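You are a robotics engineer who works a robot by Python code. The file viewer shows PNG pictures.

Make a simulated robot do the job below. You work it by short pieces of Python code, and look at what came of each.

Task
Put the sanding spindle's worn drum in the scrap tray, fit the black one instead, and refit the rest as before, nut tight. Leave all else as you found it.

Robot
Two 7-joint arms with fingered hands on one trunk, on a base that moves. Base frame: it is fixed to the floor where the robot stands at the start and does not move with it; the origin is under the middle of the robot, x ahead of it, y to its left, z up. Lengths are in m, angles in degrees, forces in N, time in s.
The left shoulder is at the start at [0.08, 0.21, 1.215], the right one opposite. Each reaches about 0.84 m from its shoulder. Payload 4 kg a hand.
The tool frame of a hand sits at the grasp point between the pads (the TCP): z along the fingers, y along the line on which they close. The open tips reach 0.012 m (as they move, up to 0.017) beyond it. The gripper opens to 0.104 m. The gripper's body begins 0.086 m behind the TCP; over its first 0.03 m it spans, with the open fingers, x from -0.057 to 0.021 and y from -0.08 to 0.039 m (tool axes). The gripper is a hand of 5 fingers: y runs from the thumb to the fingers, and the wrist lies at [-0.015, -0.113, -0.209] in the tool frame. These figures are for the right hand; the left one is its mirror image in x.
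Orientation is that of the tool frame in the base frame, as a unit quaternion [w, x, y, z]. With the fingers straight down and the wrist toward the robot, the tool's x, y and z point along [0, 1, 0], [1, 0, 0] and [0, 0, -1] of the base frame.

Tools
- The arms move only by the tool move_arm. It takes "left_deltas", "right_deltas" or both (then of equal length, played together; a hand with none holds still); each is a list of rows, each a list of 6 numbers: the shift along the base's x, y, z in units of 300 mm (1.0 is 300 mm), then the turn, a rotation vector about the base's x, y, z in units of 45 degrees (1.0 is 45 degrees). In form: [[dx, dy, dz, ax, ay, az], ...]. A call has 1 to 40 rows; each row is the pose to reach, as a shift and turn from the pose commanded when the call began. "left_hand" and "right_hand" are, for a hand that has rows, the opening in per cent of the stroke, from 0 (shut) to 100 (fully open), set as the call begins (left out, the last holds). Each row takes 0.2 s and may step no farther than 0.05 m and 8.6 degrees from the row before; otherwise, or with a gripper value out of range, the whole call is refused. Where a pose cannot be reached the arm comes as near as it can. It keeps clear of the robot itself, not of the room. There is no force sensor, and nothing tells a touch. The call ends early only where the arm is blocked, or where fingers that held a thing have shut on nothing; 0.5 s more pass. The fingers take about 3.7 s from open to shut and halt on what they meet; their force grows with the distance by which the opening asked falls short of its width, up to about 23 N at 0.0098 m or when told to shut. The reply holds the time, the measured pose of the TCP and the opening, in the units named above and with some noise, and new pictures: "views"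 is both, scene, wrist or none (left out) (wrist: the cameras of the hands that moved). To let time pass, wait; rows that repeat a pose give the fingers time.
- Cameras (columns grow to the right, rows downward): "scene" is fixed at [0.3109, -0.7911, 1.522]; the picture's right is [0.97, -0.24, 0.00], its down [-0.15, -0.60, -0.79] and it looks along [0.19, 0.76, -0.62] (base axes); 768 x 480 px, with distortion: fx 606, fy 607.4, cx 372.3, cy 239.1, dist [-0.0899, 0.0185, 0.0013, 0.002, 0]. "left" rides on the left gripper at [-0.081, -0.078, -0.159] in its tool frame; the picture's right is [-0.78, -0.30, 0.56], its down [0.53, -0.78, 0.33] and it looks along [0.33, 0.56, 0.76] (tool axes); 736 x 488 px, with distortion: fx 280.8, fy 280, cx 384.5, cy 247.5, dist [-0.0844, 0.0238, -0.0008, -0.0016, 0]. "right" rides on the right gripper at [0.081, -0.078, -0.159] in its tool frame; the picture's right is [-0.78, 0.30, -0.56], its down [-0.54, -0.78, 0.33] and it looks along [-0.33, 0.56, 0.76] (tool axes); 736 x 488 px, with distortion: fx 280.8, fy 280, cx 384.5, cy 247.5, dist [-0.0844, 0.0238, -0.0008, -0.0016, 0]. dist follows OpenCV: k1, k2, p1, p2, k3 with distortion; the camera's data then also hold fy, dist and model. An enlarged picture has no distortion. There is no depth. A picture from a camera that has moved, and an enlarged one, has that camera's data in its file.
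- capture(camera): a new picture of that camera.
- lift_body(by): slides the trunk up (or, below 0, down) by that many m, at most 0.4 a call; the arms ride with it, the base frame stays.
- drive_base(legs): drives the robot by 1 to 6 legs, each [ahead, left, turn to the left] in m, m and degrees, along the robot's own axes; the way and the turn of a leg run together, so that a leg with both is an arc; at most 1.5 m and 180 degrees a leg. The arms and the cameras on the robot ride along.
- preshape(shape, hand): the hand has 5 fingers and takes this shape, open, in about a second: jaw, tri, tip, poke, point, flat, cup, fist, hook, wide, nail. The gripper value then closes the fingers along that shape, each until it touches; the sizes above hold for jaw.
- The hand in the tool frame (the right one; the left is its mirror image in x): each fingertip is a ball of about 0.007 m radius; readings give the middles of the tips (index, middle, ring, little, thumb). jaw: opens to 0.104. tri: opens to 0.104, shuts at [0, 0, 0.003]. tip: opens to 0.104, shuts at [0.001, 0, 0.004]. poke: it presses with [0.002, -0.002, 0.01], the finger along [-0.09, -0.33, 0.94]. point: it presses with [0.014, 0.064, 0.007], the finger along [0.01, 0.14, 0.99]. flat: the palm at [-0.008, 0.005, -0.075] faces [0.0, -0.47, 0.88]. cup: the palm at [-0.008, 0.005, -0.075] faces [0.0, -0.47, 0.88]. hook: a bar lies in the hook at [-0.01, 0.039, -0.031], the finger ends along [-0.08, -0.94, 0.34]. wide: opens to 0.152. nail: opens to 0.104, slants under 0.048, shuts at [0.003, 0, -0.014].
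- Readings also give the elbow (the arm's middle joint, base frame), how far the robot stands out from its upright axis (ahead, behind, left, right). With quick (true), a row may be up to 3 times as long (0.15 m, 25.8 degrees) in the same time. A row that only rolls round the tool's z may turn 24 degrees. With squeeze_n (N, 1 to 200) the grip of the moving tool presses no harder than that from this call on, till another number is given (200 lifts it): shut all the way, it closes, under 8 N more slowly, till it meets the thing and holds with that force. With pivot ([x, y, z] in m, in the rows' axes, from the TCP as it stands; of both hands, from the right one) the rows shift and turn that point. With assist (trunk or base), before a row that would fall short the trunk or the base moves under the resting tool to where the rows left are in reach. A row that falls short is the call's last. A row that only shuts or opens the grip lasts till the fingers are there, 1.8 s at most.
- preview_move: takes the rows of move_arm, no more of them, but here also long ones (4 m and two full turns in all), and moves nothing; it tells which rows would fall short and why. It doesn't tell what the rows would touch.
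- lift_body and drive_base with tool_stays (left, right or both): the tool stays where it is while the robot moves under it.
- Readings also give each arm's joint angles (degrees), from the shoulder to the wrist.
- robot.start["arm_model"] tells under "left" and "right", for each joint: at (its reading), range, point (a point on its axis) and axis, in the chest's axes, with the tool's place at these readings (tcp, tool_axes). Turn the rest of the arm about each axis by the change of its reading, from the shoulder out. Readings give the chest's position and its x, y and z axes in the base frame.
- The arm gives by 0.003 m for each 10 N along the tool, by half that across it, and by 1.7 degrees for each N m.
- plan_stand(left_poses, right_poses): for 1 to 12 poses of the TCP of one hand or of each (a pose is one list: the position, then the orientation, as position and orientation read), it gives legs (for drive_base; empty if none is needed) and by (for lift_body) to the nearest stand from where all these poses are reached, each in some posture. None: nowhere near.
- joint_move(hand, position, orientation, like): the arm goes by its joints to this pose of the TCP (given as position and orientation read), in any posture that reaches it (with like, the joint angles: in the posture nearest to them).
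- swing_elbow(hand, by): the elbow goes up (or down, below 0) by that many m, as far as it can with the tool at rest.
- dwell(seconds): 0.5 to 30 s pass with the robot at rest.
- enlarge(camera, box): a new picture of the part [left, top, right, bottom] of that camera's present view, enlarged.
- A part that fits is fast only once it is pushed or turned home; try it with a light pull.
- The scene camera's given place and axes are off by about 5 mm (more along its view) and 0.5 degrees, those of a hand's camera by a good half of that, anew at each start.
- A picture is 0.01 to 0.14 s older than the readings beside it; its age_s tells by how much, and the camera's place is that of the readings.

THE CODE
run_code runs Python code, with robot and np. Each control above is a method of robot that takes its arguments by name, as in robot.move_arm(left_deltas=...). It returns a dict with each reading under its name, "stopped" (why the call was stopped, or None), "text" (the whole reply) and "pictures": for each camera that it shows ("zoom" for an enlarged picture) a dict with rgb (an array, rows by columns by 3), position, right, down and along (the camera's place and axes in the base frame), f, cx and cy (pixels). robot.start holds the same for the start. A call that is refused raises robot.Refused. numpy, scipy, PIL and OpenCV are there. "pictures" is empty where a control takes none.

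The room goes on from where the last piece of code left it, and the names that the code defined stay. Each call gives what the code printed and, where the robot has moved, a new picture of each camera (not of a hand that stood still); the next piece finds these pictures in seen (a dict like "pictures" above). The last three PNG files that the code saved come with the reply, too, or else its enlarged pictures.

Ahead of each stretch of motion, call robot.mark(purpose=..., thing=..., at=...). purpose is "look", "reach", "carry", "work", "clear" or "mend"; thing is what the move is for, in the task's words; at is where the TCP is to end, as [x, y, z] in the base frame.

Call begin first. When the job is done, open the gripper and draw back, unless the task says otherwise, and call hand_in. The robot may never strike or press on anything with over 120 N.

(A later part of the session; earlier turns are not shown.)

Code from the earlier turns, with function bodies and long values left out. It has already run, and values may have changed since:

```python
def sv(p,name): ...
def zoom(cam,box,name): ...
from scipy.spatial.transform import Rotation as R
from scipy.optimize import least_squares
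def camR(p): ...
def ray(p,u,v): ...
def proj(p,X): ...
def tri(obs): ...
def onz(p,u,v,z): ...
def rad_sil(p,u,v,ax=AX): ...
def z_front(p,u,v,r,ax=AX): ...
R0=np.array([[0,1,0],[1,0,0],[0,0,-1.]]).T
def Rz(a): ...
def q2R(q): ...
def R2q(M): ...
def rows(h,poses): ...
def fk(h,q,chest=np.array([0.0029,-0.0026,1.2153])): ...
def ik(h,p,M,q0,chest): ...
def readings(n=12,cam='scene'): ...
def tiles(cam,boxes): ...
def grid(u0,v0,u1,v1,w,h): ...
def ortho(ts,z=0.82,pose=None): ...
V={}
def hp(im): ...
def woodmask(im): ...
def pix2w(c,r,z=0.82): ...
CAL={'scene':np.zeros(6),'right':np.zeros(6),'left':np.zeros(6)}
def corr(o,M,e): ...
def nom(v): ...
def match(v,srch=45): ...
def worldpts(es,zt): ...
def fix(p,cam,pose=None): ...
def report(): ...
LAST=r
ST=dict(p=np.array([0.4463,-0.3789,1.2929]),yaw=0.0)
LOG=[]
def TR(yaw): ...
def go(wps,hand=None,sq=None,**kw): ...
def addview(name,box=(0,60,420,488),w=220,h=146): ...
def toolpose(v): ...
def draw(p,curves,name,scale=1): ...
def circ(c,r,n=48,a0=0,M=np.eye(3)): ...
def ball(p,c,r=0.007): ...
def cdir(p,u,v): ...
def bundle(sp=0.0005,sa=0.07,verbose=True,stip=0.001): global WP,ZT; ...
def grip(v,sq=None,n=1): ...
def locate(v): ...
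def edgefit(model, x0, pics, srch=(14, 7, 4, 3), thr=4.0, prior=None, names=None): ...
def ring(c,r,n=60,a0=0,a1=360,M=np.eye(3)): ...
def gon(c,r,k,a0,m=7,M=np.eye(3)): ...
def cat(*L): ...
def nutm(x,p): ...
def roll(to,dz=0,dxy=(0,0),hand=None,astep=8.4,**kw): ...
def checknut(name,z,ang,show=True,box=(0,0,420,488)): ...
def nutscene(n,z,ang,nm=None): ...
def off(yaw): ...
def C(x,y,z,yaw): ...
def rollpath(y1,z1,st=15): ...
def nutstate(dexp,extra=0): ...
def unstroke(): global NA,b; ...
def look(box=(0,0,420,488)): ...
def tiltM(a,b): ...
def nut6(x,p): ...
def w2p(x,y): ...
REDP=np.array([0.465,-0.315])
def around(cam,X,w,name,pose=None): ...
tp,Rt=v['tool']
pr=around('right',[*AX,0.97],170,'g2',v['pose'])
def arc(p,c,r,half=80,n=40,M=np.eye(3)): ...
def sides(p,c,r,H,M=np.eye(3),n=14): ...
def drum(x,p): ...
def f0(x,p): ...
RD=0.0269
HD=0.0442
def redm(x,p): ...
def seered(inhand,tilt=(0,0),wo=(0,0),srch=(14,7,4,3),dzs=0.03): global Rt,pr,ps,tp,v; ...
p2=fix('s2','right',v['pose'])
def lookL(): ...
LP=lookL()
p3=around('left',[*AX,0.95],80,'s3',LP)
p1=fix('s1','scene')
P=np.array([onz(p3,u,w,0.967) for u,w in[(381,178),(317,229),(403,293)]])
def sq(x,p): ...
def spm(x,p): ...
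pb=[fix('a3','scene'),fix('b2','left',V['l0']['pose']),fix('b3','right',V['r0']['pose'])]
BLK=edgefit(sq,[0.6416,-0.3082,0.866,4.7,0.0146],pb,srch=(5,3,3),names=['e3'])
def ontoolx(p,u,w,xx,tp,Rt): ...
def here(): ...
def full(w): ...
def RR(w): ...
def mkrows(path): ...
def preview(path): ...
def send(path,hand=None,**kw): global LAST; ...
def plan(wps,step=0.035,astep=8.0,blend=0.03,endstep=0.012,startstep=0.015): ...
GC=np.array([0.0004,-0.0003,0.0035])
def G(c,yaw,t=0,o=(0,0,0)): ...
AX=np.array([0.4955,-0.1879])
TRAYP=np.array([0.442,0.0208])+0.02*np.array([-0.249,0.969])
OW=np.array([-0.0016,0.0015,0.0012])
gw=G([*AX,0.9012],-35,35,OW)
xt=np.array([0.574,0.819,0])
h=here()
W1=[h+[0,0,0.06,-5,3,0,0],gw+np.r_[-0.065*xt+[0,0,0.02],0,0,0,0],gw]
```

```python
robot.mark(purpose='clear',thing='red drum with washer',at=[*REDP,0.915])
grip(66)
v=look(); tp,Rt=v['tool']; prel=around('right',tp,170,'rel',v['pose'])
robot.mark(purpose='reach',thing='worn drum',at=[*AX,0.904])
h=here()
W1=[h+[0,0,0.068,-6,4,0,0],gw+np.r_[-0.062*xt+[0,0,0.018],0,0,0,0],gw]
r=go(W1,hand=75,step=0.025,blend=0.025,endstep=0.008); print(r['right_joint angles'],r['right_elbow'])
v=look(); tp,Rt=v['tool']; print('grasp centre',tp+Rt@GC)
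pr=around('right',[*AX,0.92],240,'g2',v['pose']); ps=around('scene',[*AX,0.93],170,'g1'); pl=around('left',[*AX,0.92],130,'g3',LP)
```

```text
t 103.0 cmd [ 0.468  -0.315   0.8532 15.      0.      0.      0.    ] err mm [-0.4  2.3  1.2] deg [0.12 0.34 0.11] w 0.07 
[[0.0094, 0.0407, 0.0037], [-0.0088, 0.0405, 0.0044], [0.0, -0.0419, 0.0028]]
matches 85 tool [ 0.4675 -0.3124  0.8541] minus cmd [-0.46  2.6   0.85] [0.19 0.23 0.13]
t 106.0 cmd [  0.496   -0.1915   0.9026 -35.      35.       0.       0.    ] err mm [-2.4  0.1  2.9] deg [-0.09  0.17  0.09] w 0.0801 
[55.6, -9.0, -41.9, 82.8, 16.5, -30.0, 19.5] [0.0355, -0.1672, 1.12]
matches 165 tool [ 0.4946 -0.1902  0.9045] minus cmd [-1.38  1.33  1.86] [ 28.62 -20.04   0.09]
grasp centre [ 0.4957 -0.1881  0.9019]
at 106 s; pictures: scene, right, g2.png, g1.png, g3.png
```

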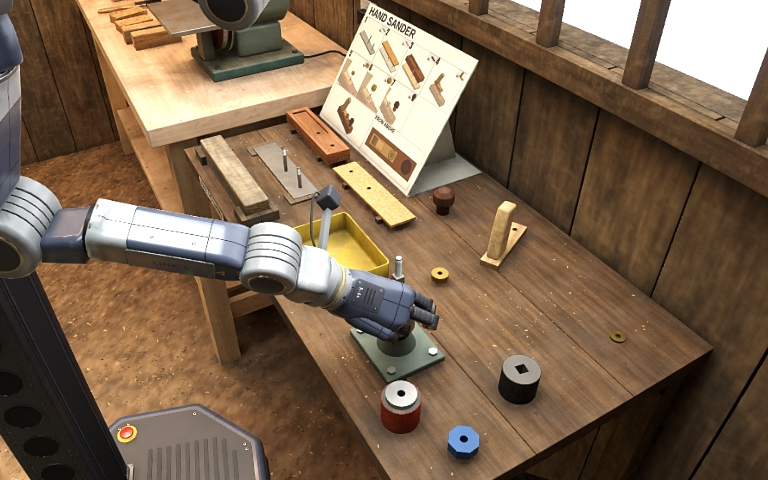

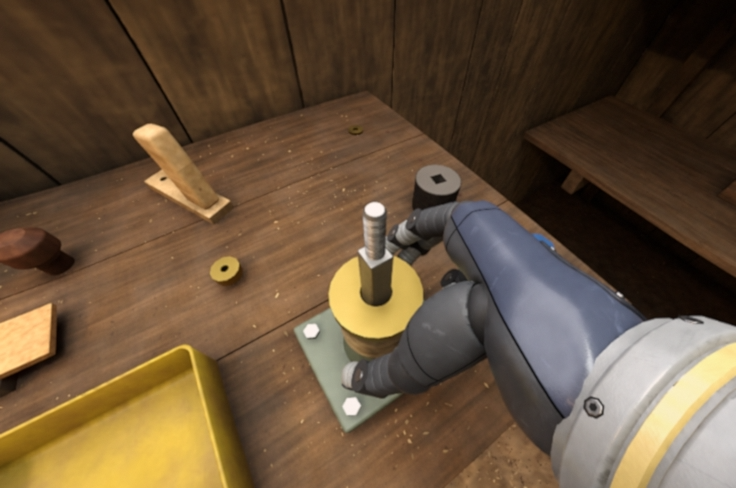

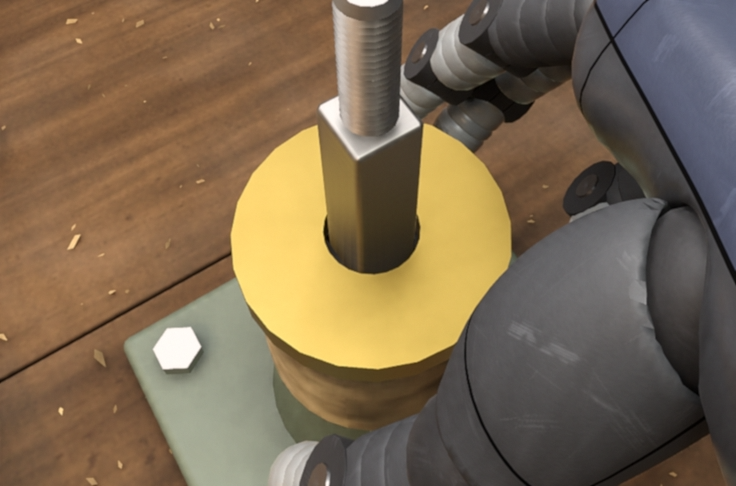

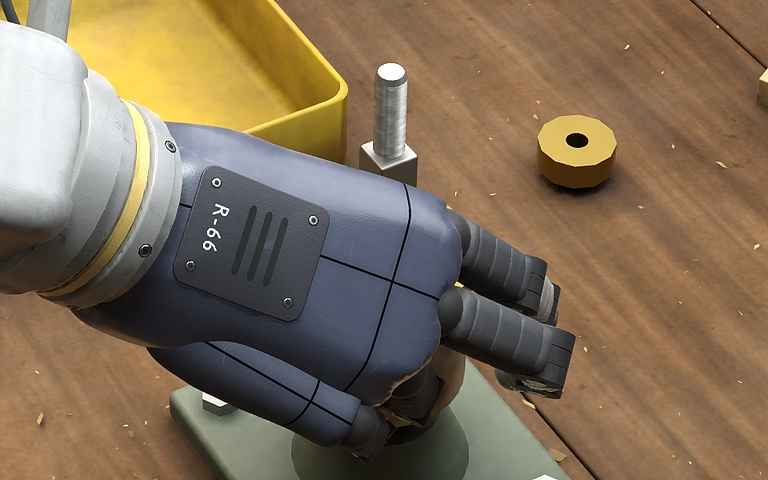

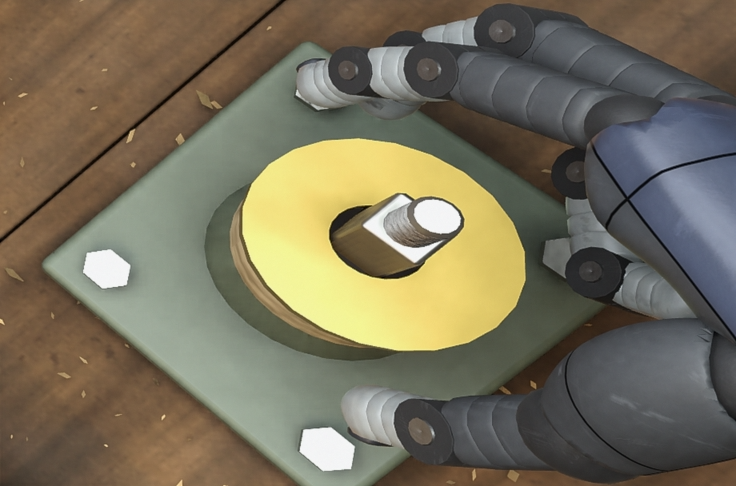

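```python
def locate(v):
    o0,M0=corr(*nom(v),CAL[v['cam']]); idx=list(v['m']); D=np.array([v['m'][i] for i in idx])
    def f(e):
        o,M=corr(o0,M0,e); c=(WP[idx]-o)@M; return np.r_[((c-D*np.linalg.norm(c,axis=1)[:,None])/0.0002).ravel(),e[:3]/0.002,e[3:]/0.004]
    e=least_squares(f,np.zeros(6),loss='cauchy',x_scale=0.001).x; v['pose']=corr(o0,M0,e); v['tool']=toolpose(v)
    tp,Rt=v['tool']; print('tool',tp,'minus cmd',((tp-v['cmd'][:3])*1000).round(2),R.from_matrix(Rt@RR(v['cmd']).T).as_rotvec(degrees=True).round(2)); return v['tool']
xs=edgefit(sq,[*AX,0.967,15.4,0.0130],[pr,ps,pl],srch=(5,3,3))
r=grip(0,14)
if r['right_grip_width']>0.054: r=grip(0)
v=look(); tp,Rt=v['tool']; WORNGRIP=(here(),tp.copy(),Rt.copy()); ihs=(np.r_[AX,0.926]-tp)@Rt
pl=around('left',[*AX,0.92],130,'g3',LP)
robot.mark(purpose='carry',thing='worn drum',at=[*TRAYP,0.856])
h=here(); r=go([h+[0,0,0.142,0,0,0,0]],step=0.013,startstep=0.006)
v=look(); tp,Rt=v['tool']; c=tp+Rt@ihs
pr=around('right',c,200,'g2',v['pose']); pl=around('left',c,150,'g1',LP)
def spm6(x,p):
    M=tiltM(x[3],x[4]); c=np.array(x[:3]); return cat(ring(c,0.0288,60,M=M),ring(c,0.01,30,M=M))
x=edgefit(spm6,[*c,0,0],[pr,pl],names=['g2','g1']); print((x[:3]-tp)@Rt,ihs)
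```

```text
fit [ 0.4955 -0.1878  0.9671 15.5863  0.0126] inl 96 / 120
t 108.3 cmd [  0.496   -0.1915   0.9026 -35.      35.       0.       0.    ] err mm [-2.6  0.1  2.7] deg [-0.09  0.17  0.09] w 0.0465 
[[0.009, 0.0297, 0.0042], [-0.0088, 0.0294, 0.0041], [-0.0009, -0.033, 0.0031]]
matches 167 tool [ 0.4944 -0.1901  0.9042] minus cmd [-1.59  1.36  1.59] [-0.04  0.04  0.08]
t 111.3 cmd [  0.496   -0.1915   1.0446 -35.      35.       0.       0.    ] err mm [-0.6  1.7  0.6] deg [-0.09  0.17  0.09] w 0.0459 
matches 162 tool [ 0.4956 -0.189   1.0448] minus cmd [-0.39  2.44  0.13] [-0.03  0.13  0.06]
fit [ 0.4956 -0.1867  1.0666  0.2531 -0.389 ] inl 173 / 175
[ 0.0141 -0.0014 -0.0167] [ 0.0145 -0.0004 -0.0164]
at 111 s; pictures: scene, right, g3.png, g2.png, g1.png
```

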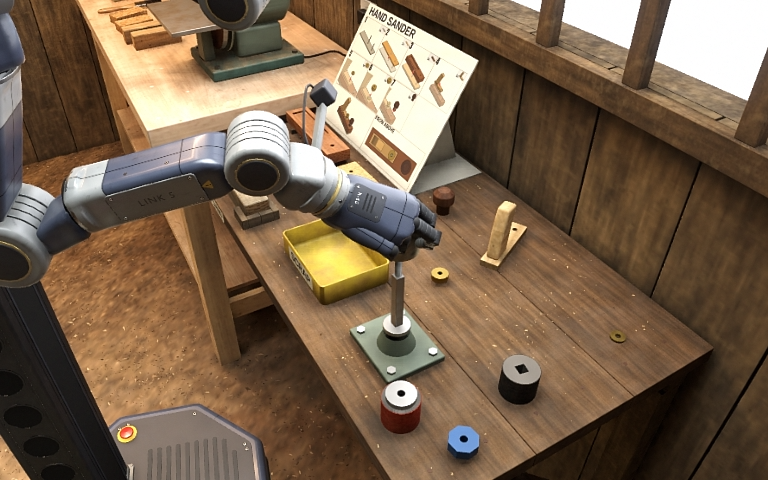

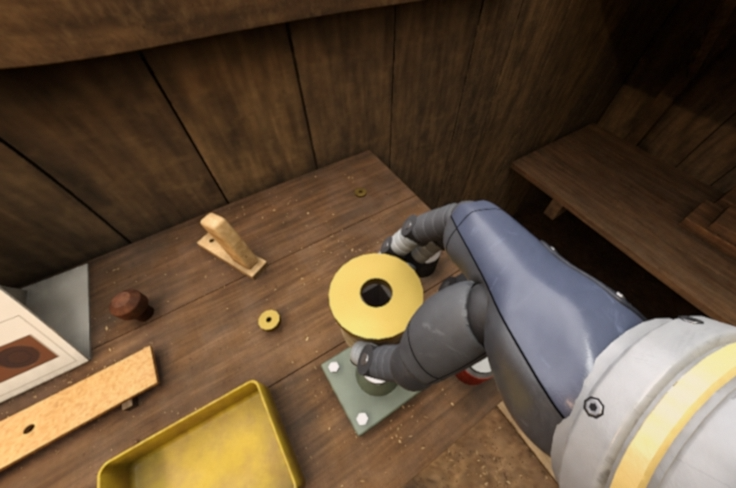

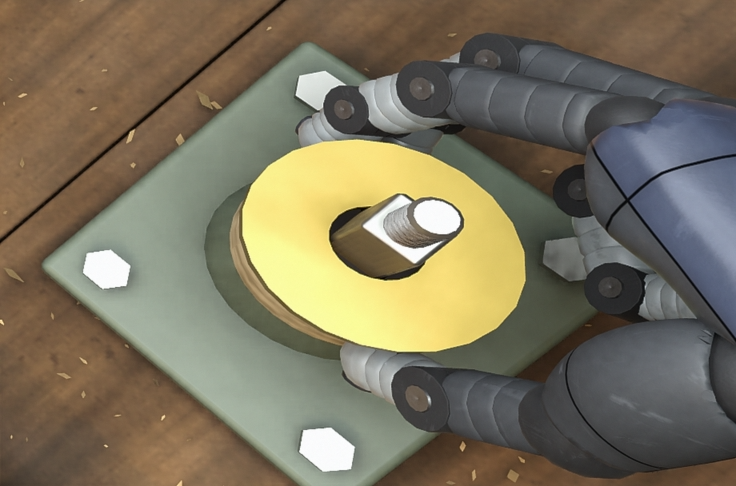

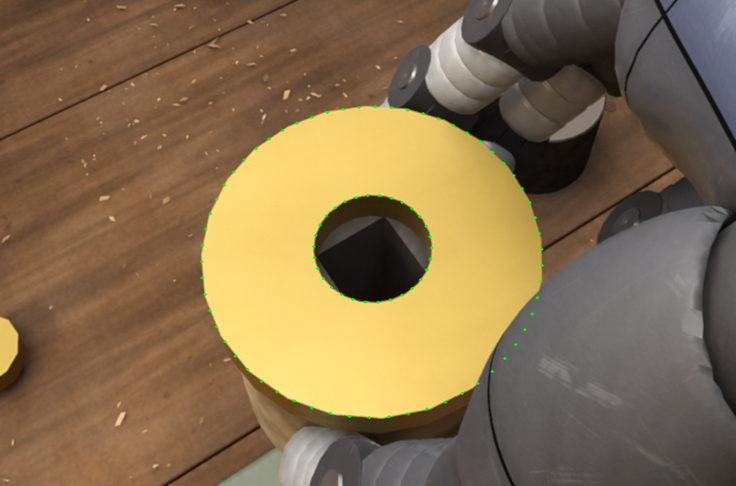

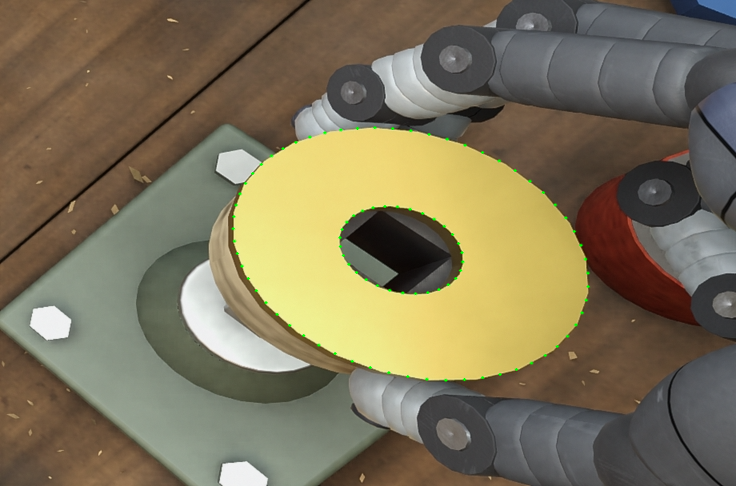

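```python
ihs=(x[:3]-tp)@Rt
gt=G([*TRAYP,0.852],-35,35,[-0.001,0.0015,0.0012]); h=here()
W=[[0.468,-0.055,h[2],-35,35],gt+[0,0,0.085,0,0,0,0],gt]
pa=plan(W,step=0.028,endstep=0.005,startstep=0.012,blend=0.035); print(len(pa),preview(pa))
r=send(pa); print(r['right_joint angles'])
v=look((0,0,480,488)); tp,Rt=v['tool']; c=tp+Rt@ihs
pr=around('right',c,200,'g2',v['pose']); pl=around('left',c,150,'g3',LP); ps=around('scene',c-[0,0,0.02],150,'g1')
x=edgefit(spm6,[*c,0,0],[pr,pl],names=['g2','g3']); print((x[:3]-tp)@Rt,ihs,'bottom',x[2]-0.0523)
```

```text
16 every row is in reach
t 115.0 cmd [  0.4369   0.0366   0.8534 -35.      35.       0.       0.    ] err mm [-0.5  2.6  2.6] deg [-0.14  0.02  0.04] w 0.046 
[66.9, -26.5, -74.1, 65.6, -75.4, -19.1, 105.8]
matches 72 tool [0.4375 0.0392 0.8559] minus cmd [0.61 2.59 2.44] [ 0.09 -0.09  0.21]
fit [ 0.4382  0.0419  0.8774 -0.0393 -0.6678] inl 159 / 173
[ 0.0145 -0.001  -0.0161] [ 0.0141 -0.0014 -0.0167] bottom 0.825100411282974
at 115 s; pictures: scene, right, g1.png, g2.png, g3.png
```

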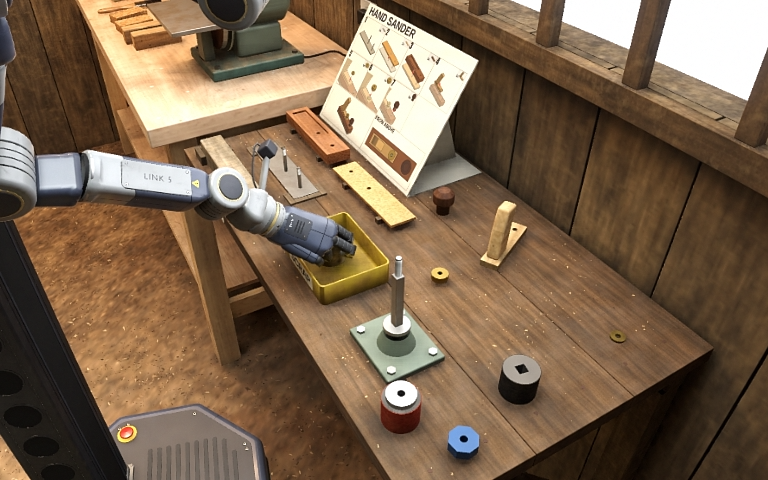

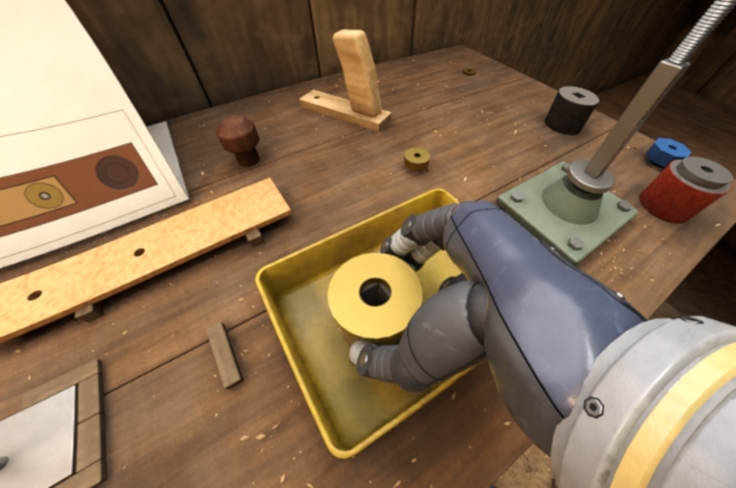

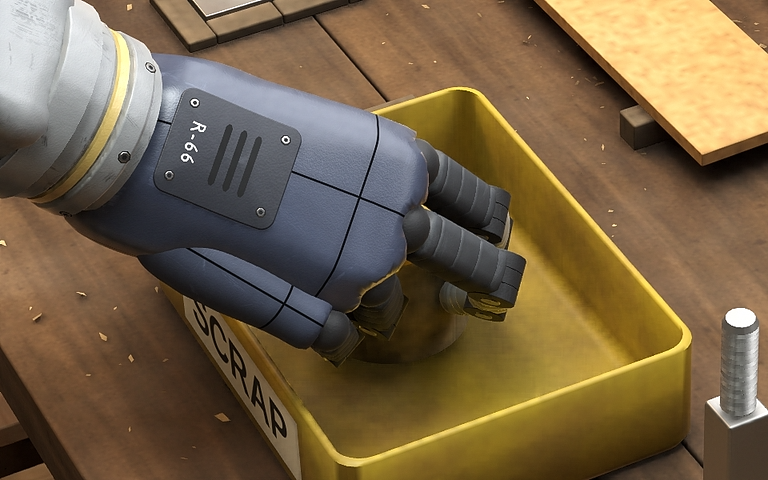

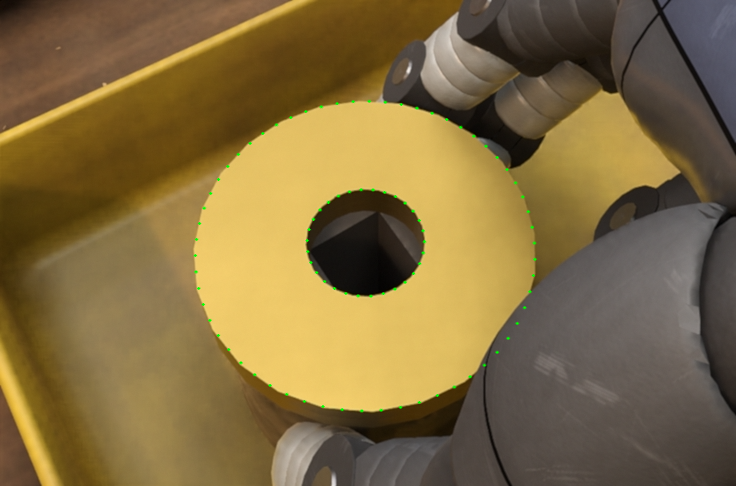

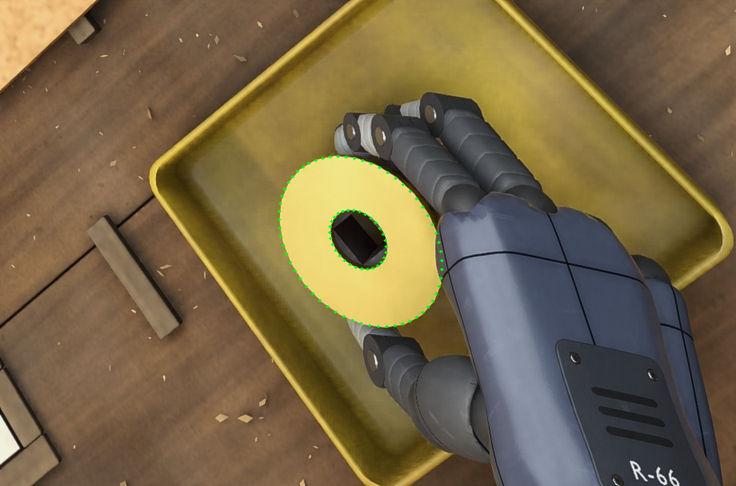

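```python
robot.mark(purpose='clear',thing='worn drum',at=[0.437,0.039,0.95])
grip(66)
robot.mark(purpose='reach',thing='black drum',at=[0.6416,-0.308,0.852])
gb=G([0.6416,-0.308,0.849],-45.4,35,[-0.0025,0.0008,0.0015]); h=here()
W=[h+[0,0,0.10,0,0,0,0],[0.47,-0.03,1.055,-37,35],[0.615,-0.28,1.055,-44,35],gb+[0,0,0.11,0,0,0,0],gb]
pa=plan(W,step=0.04,endstep=0.008,startstep=0.015,blend=0.04); print(len(pa),preview(pa))
r=send(pa,73); print(r['right_joint angles'],r['chest position'])
v=look(); tp,Rt=v['tool']; print('grasp centre',tp+Rt@GC)
pr=around('right',BLK[:3],200,'g2',v['pose']); pl=around('left',BLK[:3],110,'g3',LP)
zoom('scene',[336,262,464,362],'s1')
```

```text
t 117.1 cmd [  0.4369   0.0366   0.8534 -35.      35.       0.       0.    ] err mm [-0.8  1.8  2.1] deg [-0.09  0.17  0.09] w 0.0684 
[[0.0091, 0.0406, 0.0039], [-0.008, 0.041, 0.004], [-0.0005, -0.0433, 0.0034]]
21 every row is in reach
t 122.5 cmd [  0.6426  -0.3107   0.8501 -45.4     35.       0.       0.    ] err mm [-3.1  0.3 -1. ] deg [ 0.1  -0.19 -0.1 ] w 0.0749 
[33.6, 32.9, -49.7, 32.1, 15.6, -9.3, 64.7] [0.0038, -0.0022, 1.4144]
matches 152 tool [ 0.6407 -0.3092  0.8498] minus cmd [-1.92  1.47 -0.33] [ 0.24 -0.26  0.02]
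grasp centre [ 0.6422 -0.3073  0.8472]
at 122 s; pictures: scene, right, g2.png, g3.png, s1.png
```

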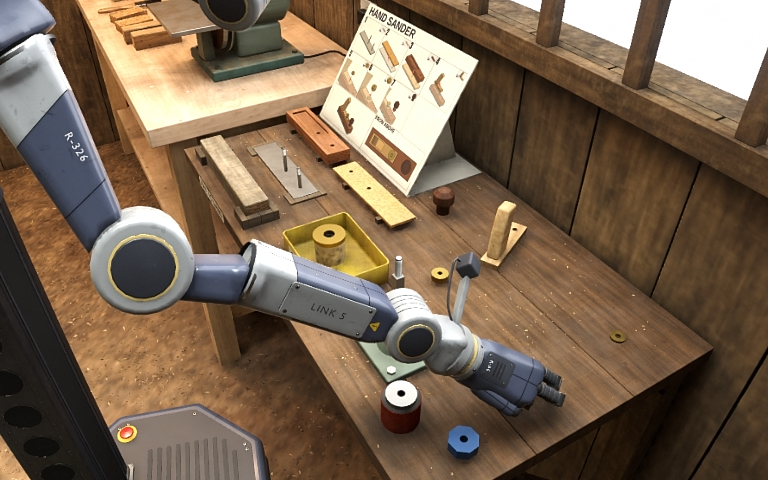

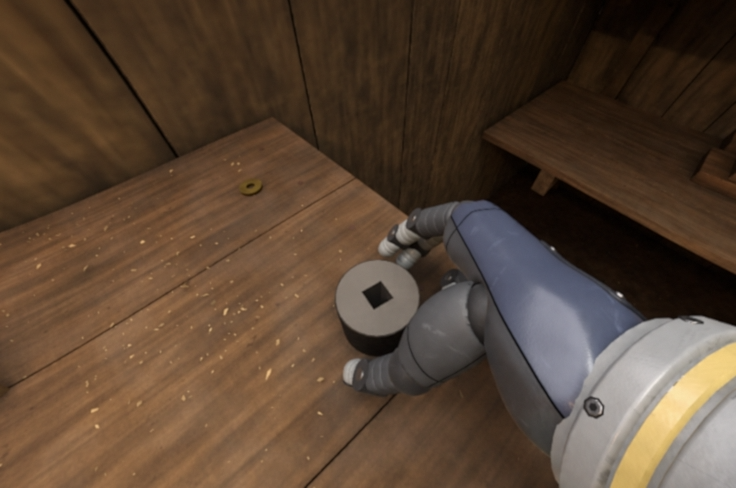

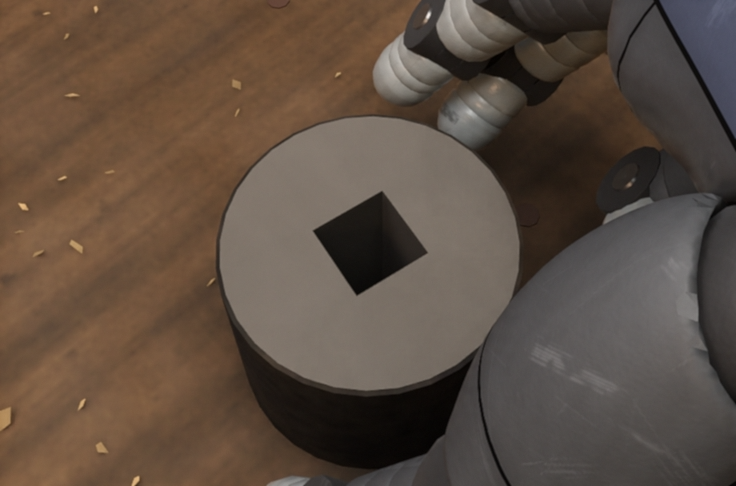

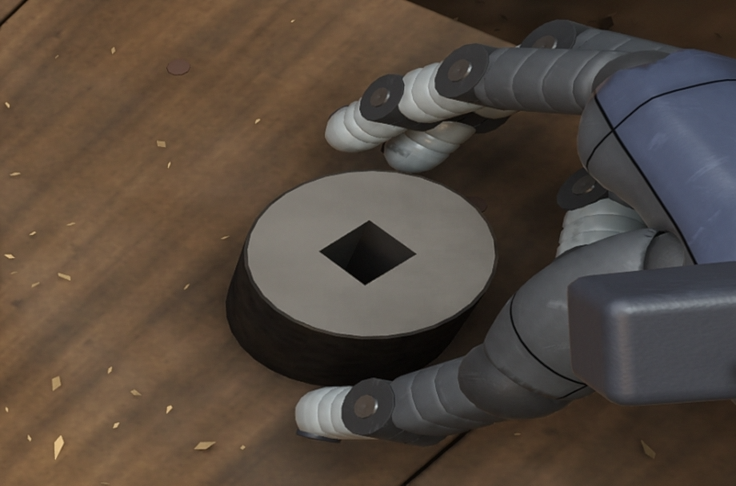

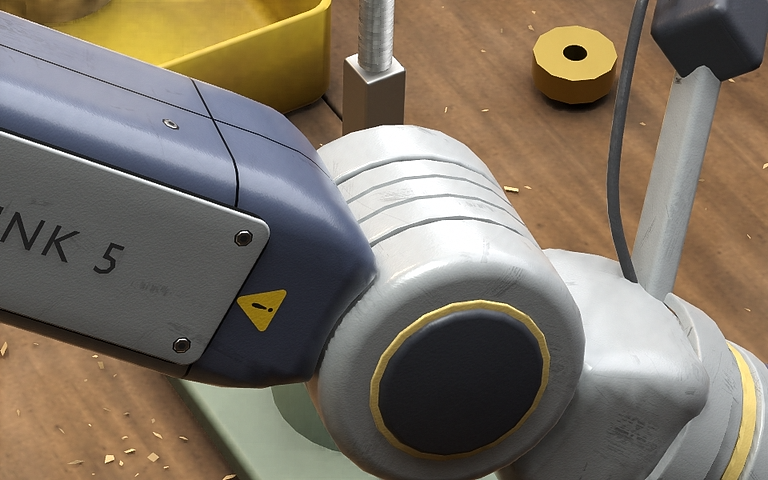

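```python
def blkm(x,p):
    M=tiltM(x[3],x[4]); c=np.array(x[:3])
    return cat(ring(c,0.0261,60,M=M),gon(c,0.0146/np.sqrt(2),4,x[5]+45,m=10,M=M),arc(p,c-M[:,2]*HD,RD,half=65,M=M),sides(p,c,RD,HD,M))
x=edgefit(blkm,[*BLK[:3],0,0,4.96],[pr,pl],srch=(3,3))
r=send([here()+[-0.0005,-0.0006,0.001,0,0,0,0]],0,squeeze_n=14); print(r['right_fingertips'])
if r['right_grip_width']>0.054: r=grip(0)
def seeblk(ih,t0=(0,0),ang=15.4,srch=(12,6,3,3,3),left=True):
    global v,tp,Rt,pr,pl
    v=look((0,0,480,488)); tp,Rt=v['tool']; c=tp+Rt@ih
    pr=around('right',c-[0,0,0.012],200,'g2',v['pose']); pl=around('left',c-[0,0,0.01],120,'g3',LP)
    y=edgefit(lambda y,p:gon(y[:3],0.0146/np.sqrt(2),4,y[3]+45,m=10),[*c,ang],[pr,pl],srch=srch[:3])
    x=edgefit(blkm,[*y[:3],*t0,y[3]],[pr,pl],srch=(3,3,3),names=['g2','g3']); ih=(x[:3]-tp)@Rt; bt=x[:3]-tiltM(x[3],x[4])[:,2]*HD
    print('in hand',ih*1000,'bottom',bt,'off axis mm',(bt[:2]-AX)*1000,'top off',(x[:2]-AX)*1000); return x,ih
x,ihb=seeblk((BLK[:3]-tp)@Rt,ang=4.96)
robot.mark(purpose='carry',thing='black drum',at=[*AX,0.904])
yawf=-45.4+15.4-x[5]; w=full([0,0,0,yawf,35]); w[:3]=np.r_[AX,1.005+HD]-RR(w)@ihb-np.array([-0.0004,0.002,0.0006]); h=here()
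W=[h+[0,0,0.10,0,0,0,0],[0.58,-0.26,1.065,-41,35],w+[0,0,0.03,0,0,0,0],w]
pa=plan(W,step=0.033,endstep=0.006,startstep=0.012,blend=0.035); print(len(pa),preview(pa))
r=send(pa); print(r['right_joint angles'])
x,ihb=seeblk(ihb)
```

```text
fit [ 0.6416 -0.308   0.8661 -0.0469 -0.0476  4.8888] inl 281 / 298
t 123.9 cmd [  0.6421  -0.3113   0.8511 -45.4     35.       0.       0.    ] err mm [-1.6  2.  -0.9] deg [ 0.06 -0.08 -0.09] w 0.0485 
[[0.0088, 0.0291, 0.004], [-0.0093, 0.0305, 0.004], [-0.0251, -0.0072, -0.0565], [-0.0358, -0.0088, -0.0631], [-0.0002, -0.0342, 0.0026]]
matches 151 tool [ 0.6408 -0.3093  0.8513] minus cmd [-1.31  1.93  0.21] [ 0.18 -0.22 -0.03]
fit [ 0.6407 -0.3083  0.8666  5.3334] inl 80 / 80
fit [ 0.6407 -0.3083  0.8665  0.5435 -0.3471  5.5068] inl 243 / 268
in hand [  9.2923  -0.8246 -12.0363] bottom [ 0.641  -0.3079  0.8223] off axis mm [ 145.4764 -119.9655] top off [ 145.2086 -120.3847]
14 every row is in reach
t 127.1 cmd [  0.4962  -0.191    1.0334 -35.5068  35.       0.       0.    ] err mm [-2.5  1.8  1.1] deg [-0.08  0.04 -0.13] w 0.0454 
[68.7, -10.8, -56.1, 107.0, 6.3, -53.7, 29.1]
matches 176 tool [ 0.4942 -0.1889  1.0341] minus cmd [-2.    2.1   0.67] [ 0.09 -0.09 -0.04]
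fit [ 0.4935 -0.1875  1.0502 15.2431] inl 70 / 78
fit [ 0.4936 -0.1877  1.0499  1.1044 -0.8158 15.3477] inl 246 / 283
in hand [  9.6275  -1.1359 -12.5629] bottom [ 0.4942 -0.1868  1.0057] off axis mm [-1.2644  1.0832] top off [-1.8937  0.2314]
at 127 s; pictures: scene, right, g2.png, g3.png
```

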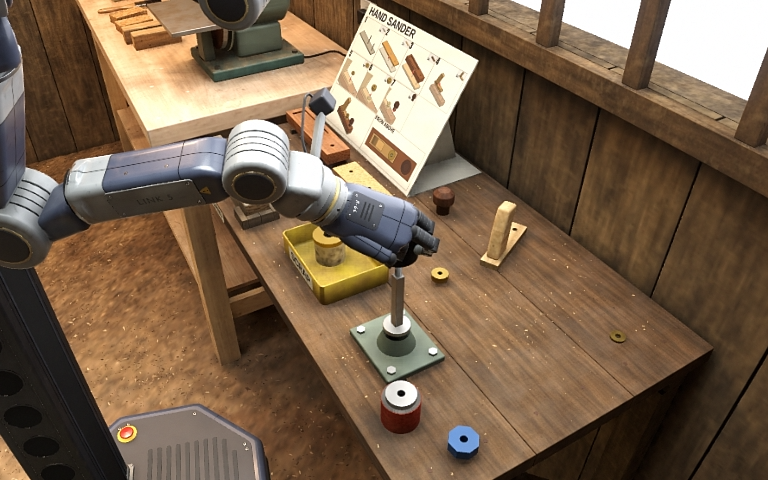

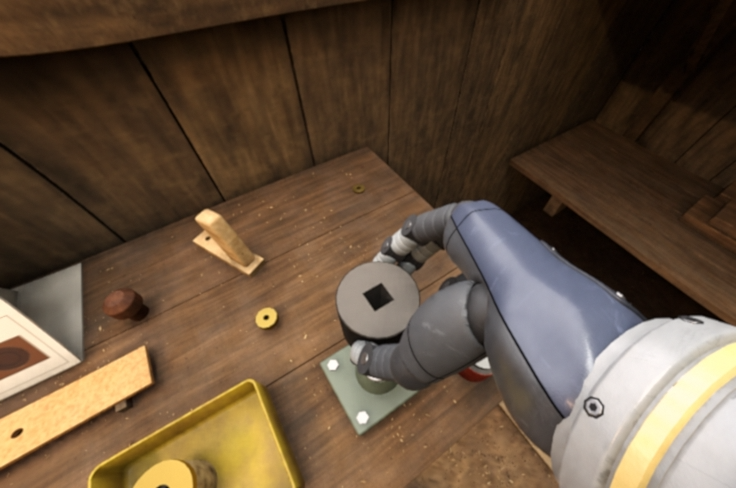

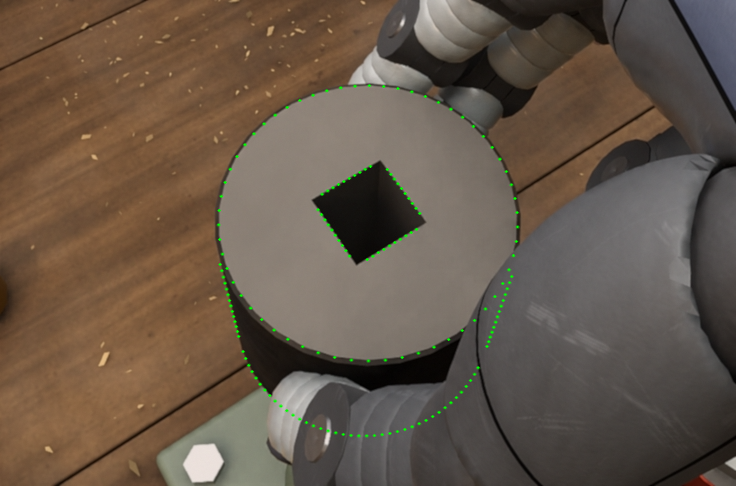

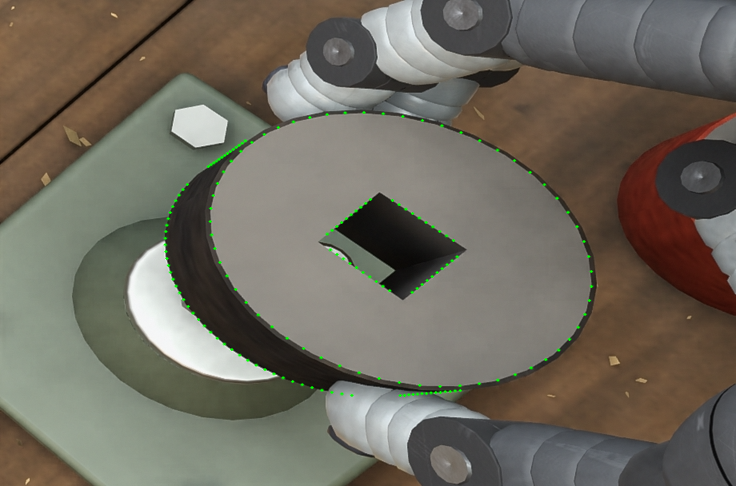

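```python
def aim(pt,target,tilt=(0,0),dyaw=0):
    # commanded pose that brings the carried point pt to target, removing tilt
    h=here(); w=h.copy(); w[5:7]-=np.array(tilt); w[3]+=dyaw; dR=RR(w)@RR(h).T
    w[:3]=h[:3]+(np.array(target)-(tp+dR@(np.array(pt)-tp))); return w
def bottom(x,H): return x[:3]-tiltM(x[3],x[4])[:,2]*H
UP=np.array([0,0,1.,0,0,0,0])
w=aim(bottom(x,HD),[*AX,0.970],x[3:5],15.4-x[5])
r=send([w+UP*d for d in(0.032,0.026,0.017,0.008,0.002,0)])
x,ihb=seeblk(ihb)
```

```text
t 128.6 cmd [  0.4978  -0.1915   0.9977 -35.4545  35.      -1.1044   0.8158] err mm [-1.6  0.9  2.2] deg [ 0.09 -0.07 -0.07] w 0.0454 
matches 185 tool [ 0.4967 -0.1889  0.9997] minus cmd [-1.13  2.54  1.99] [ 0.05 -0.15 -0.01]
fit [ 0.4966 -0.1876  1.0151 15.6661] inl 75 / 78
fit [ 0.4967 -0.1876  1.015  -0.0183 -0.1777 15.6821] inl 267 / 285
in hand [  9.3995  -0.7871 -12.1081] bottom [ 0.4968 -0.1876  0.9708] off axis mm [1.3167 0.2928] top off [1.1796 0.3069]
at 129 s; pictures: scene, right, g2.png, g3.png
```

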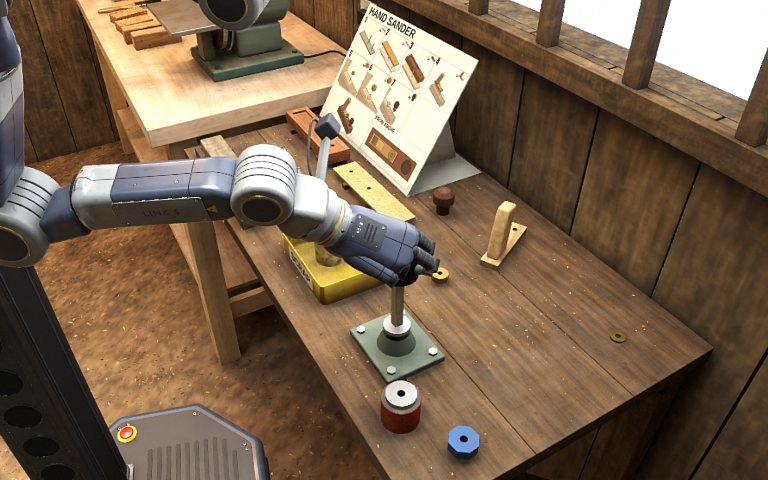

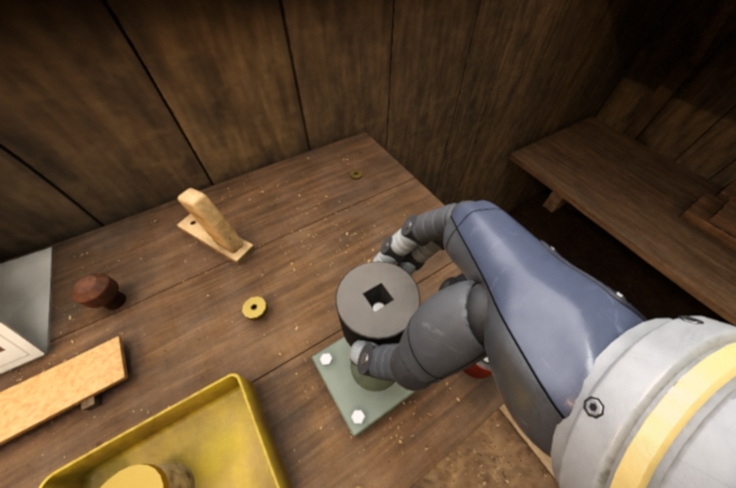

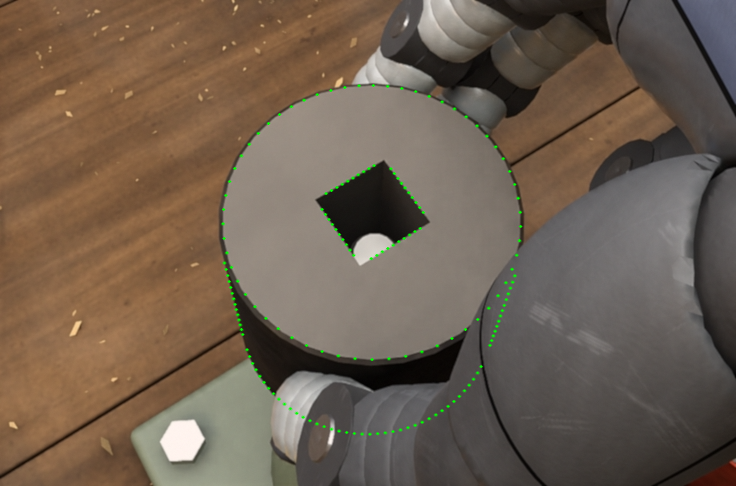

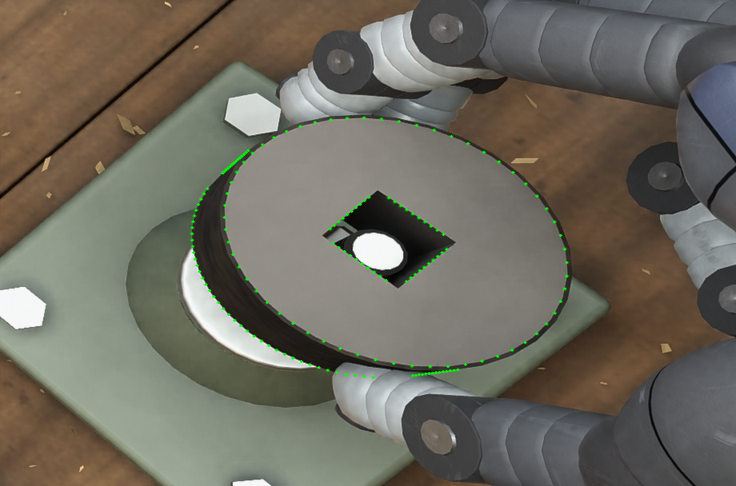

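```python
w=aim(bottom(x,HD),[*AX,0.963],(0,0),15.4-x[5])
r=send([w+UP*d for d in(0.0065,0.005,0.003,0.001,0)])
x,ihb2=seeblk(ihb)
```

```text
t 129.9 cmd [  0.4965  -0.1918   0.9899 -35.7366  35.      -1.1044   0.8158] err mm [-2.1  1.   1.6] deg [ 0.1  -0.06  0.21] w 0.0457 
matches 188 tool [ 0.4957 -0.1893  0.9912] minus cmd [-0.76  2.44  1.3 ] [ 0.01 -0.13  0.28]
fit [ 0.4962 -0.1875  1.0067 14.705 ] inl 78 / 80
fit [ 0.4962 -0.1875  1.0068 -0.2968  0.9573 14.6196] inl 270 / 285
in hand [ 10.1435  -0.6561 -11.9688] bottom [ 0.4955 -0.1877  0.9626] off axis mm [-0.0099  0.1912] top off [0.7285 0.4202]
at 130 s; pictures: scene, right, g2.png, g3.png
```

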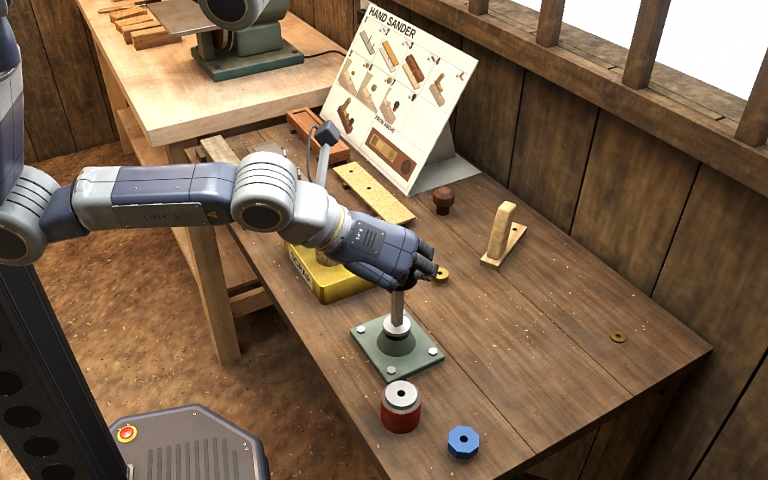

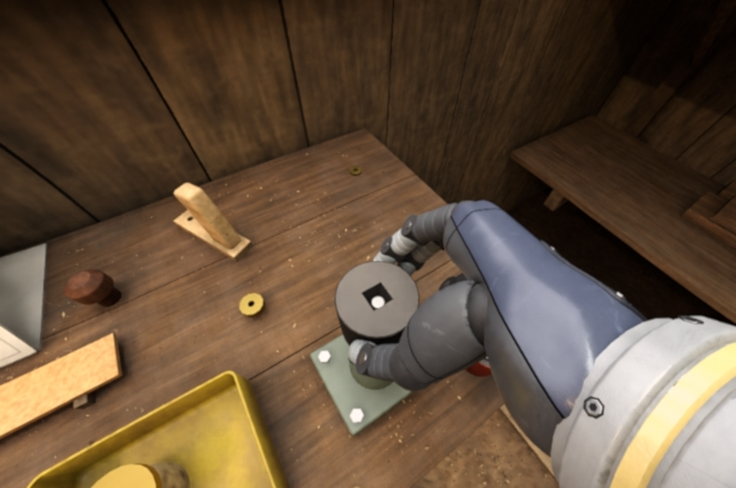

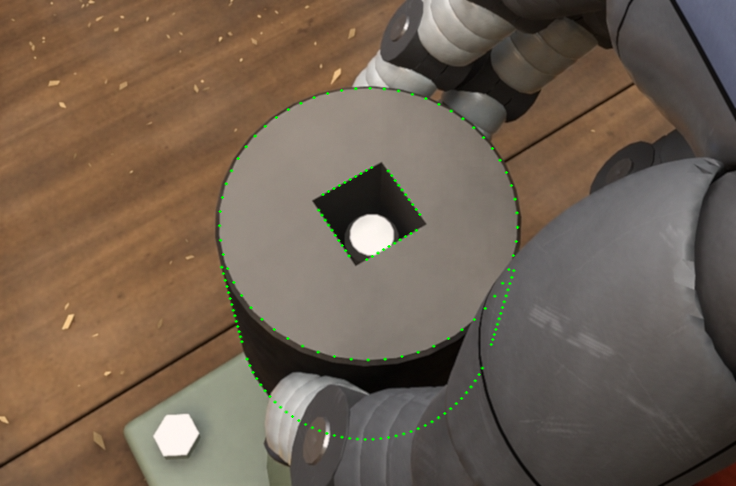

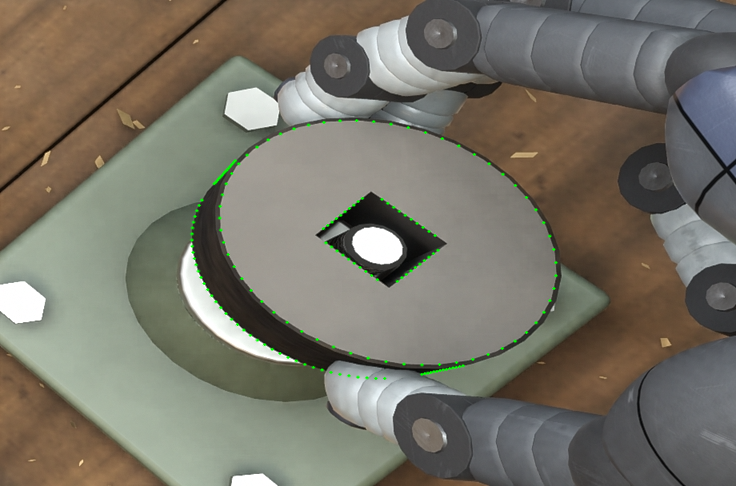

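```python
ihb=ihb2
w=aim((bottom(x,HD)+x[:3])/2,[*AX,0.8737+HD/2-0.0015],x[3:5]*0.5,0.3)+[0.0005,0.0008,0,0,0,0,0]
r=go([w],step=0.012,startstep=0.008,endstep=0.004)
x,ihb=seeblk(ihb)
```

```text
t 132.2 cmd [  0.4966  -0.1913   0.8995 -35.4366  35.      -0.9559   0.3371] err mm [-0.4  1.5  2.8] deg [ 0.23 -0.14 -0.07] w 0.0461 
matches 166 tool [ 0.4963 -0.189   0.9023] minus cmd [-0.35  2.3   2.75] [ 0.31 -0.24 -0.02]
fit [ 0.496  -0.1876  0.9168 15.587 ] inl 37 / 43
fit [ 0.4959 -0.1875  0.9176 -0.2407 -0.1211 15.5783] inl 209 / 237
in hand [  9.5014  -1.1235 -12.0743] bottom [ 0.496  -0.1877  0.8734] off axis mm [0.4519 0.2358] top off [0.3585 0.4215]
at 132 s; pictures: scene, right, g2.png, g3.png
```

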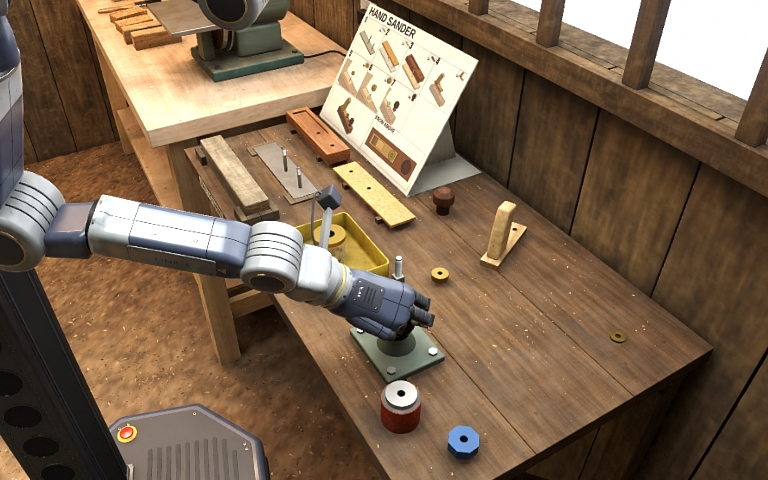

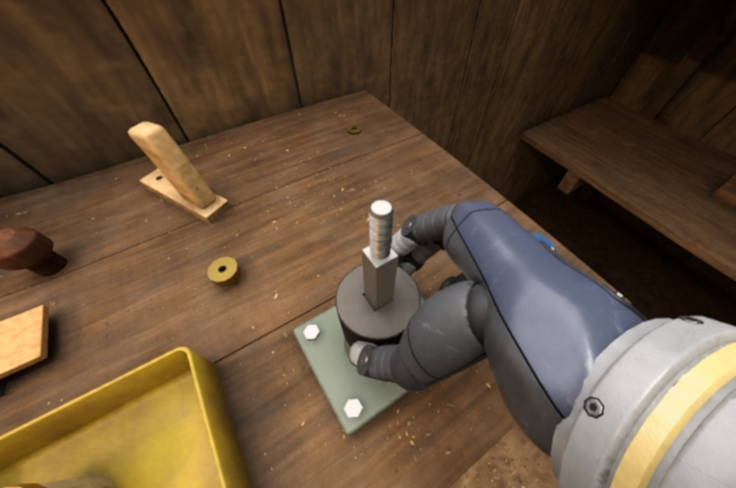

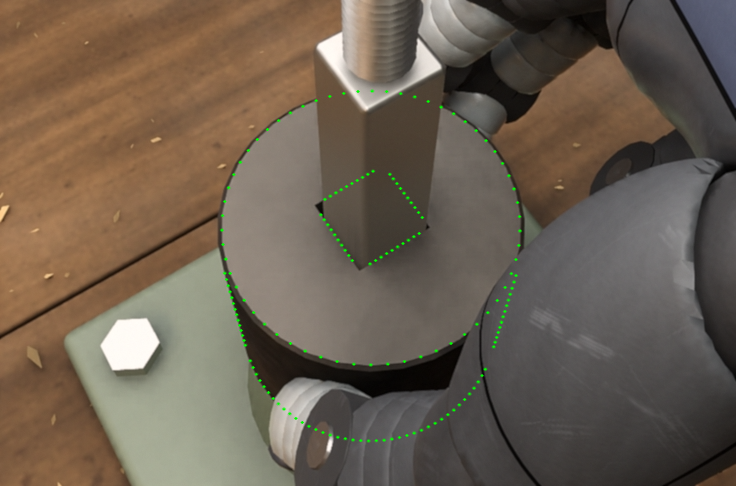

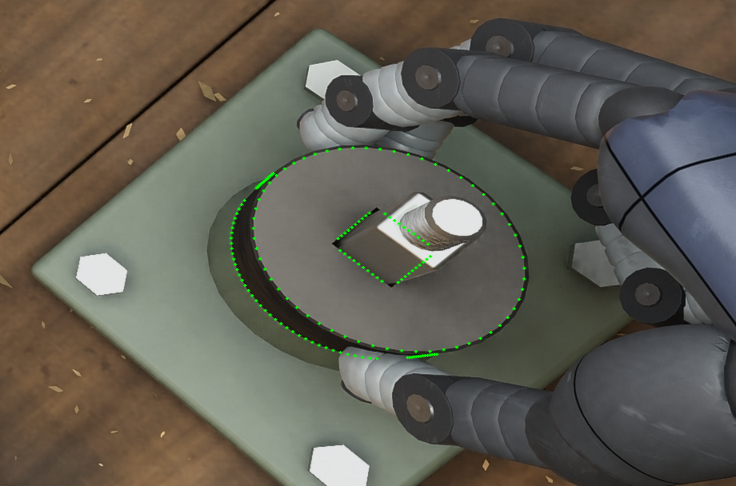

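```python
c=np.array([0.4382,0.0419,0.8774])
p1=around('scene',c,128,'g1'); p2=around('left',c,110,'g3',LP)
SPT=edgefit(spm6,[*c,0,0],[p1,p2],names=['g1','g3'])
pl=around('left',tp+Rt@np.array([0,0,-0.06]),170,'g2',LP)
draw(pl,[np.array([[0.012,-0.01,z],[0.012,0.01,z]])@Rt.T+tp for z in(-0.06,-0.07,-0.08,-0.09,-0.1)],'g2.png')
```

```text
fit [ 0.4381  0.0421  0.8784 -0.2224 -0.1588] inl 139 / 157
at 132 s; pictures: g1.png, g3.png, g2.png
```

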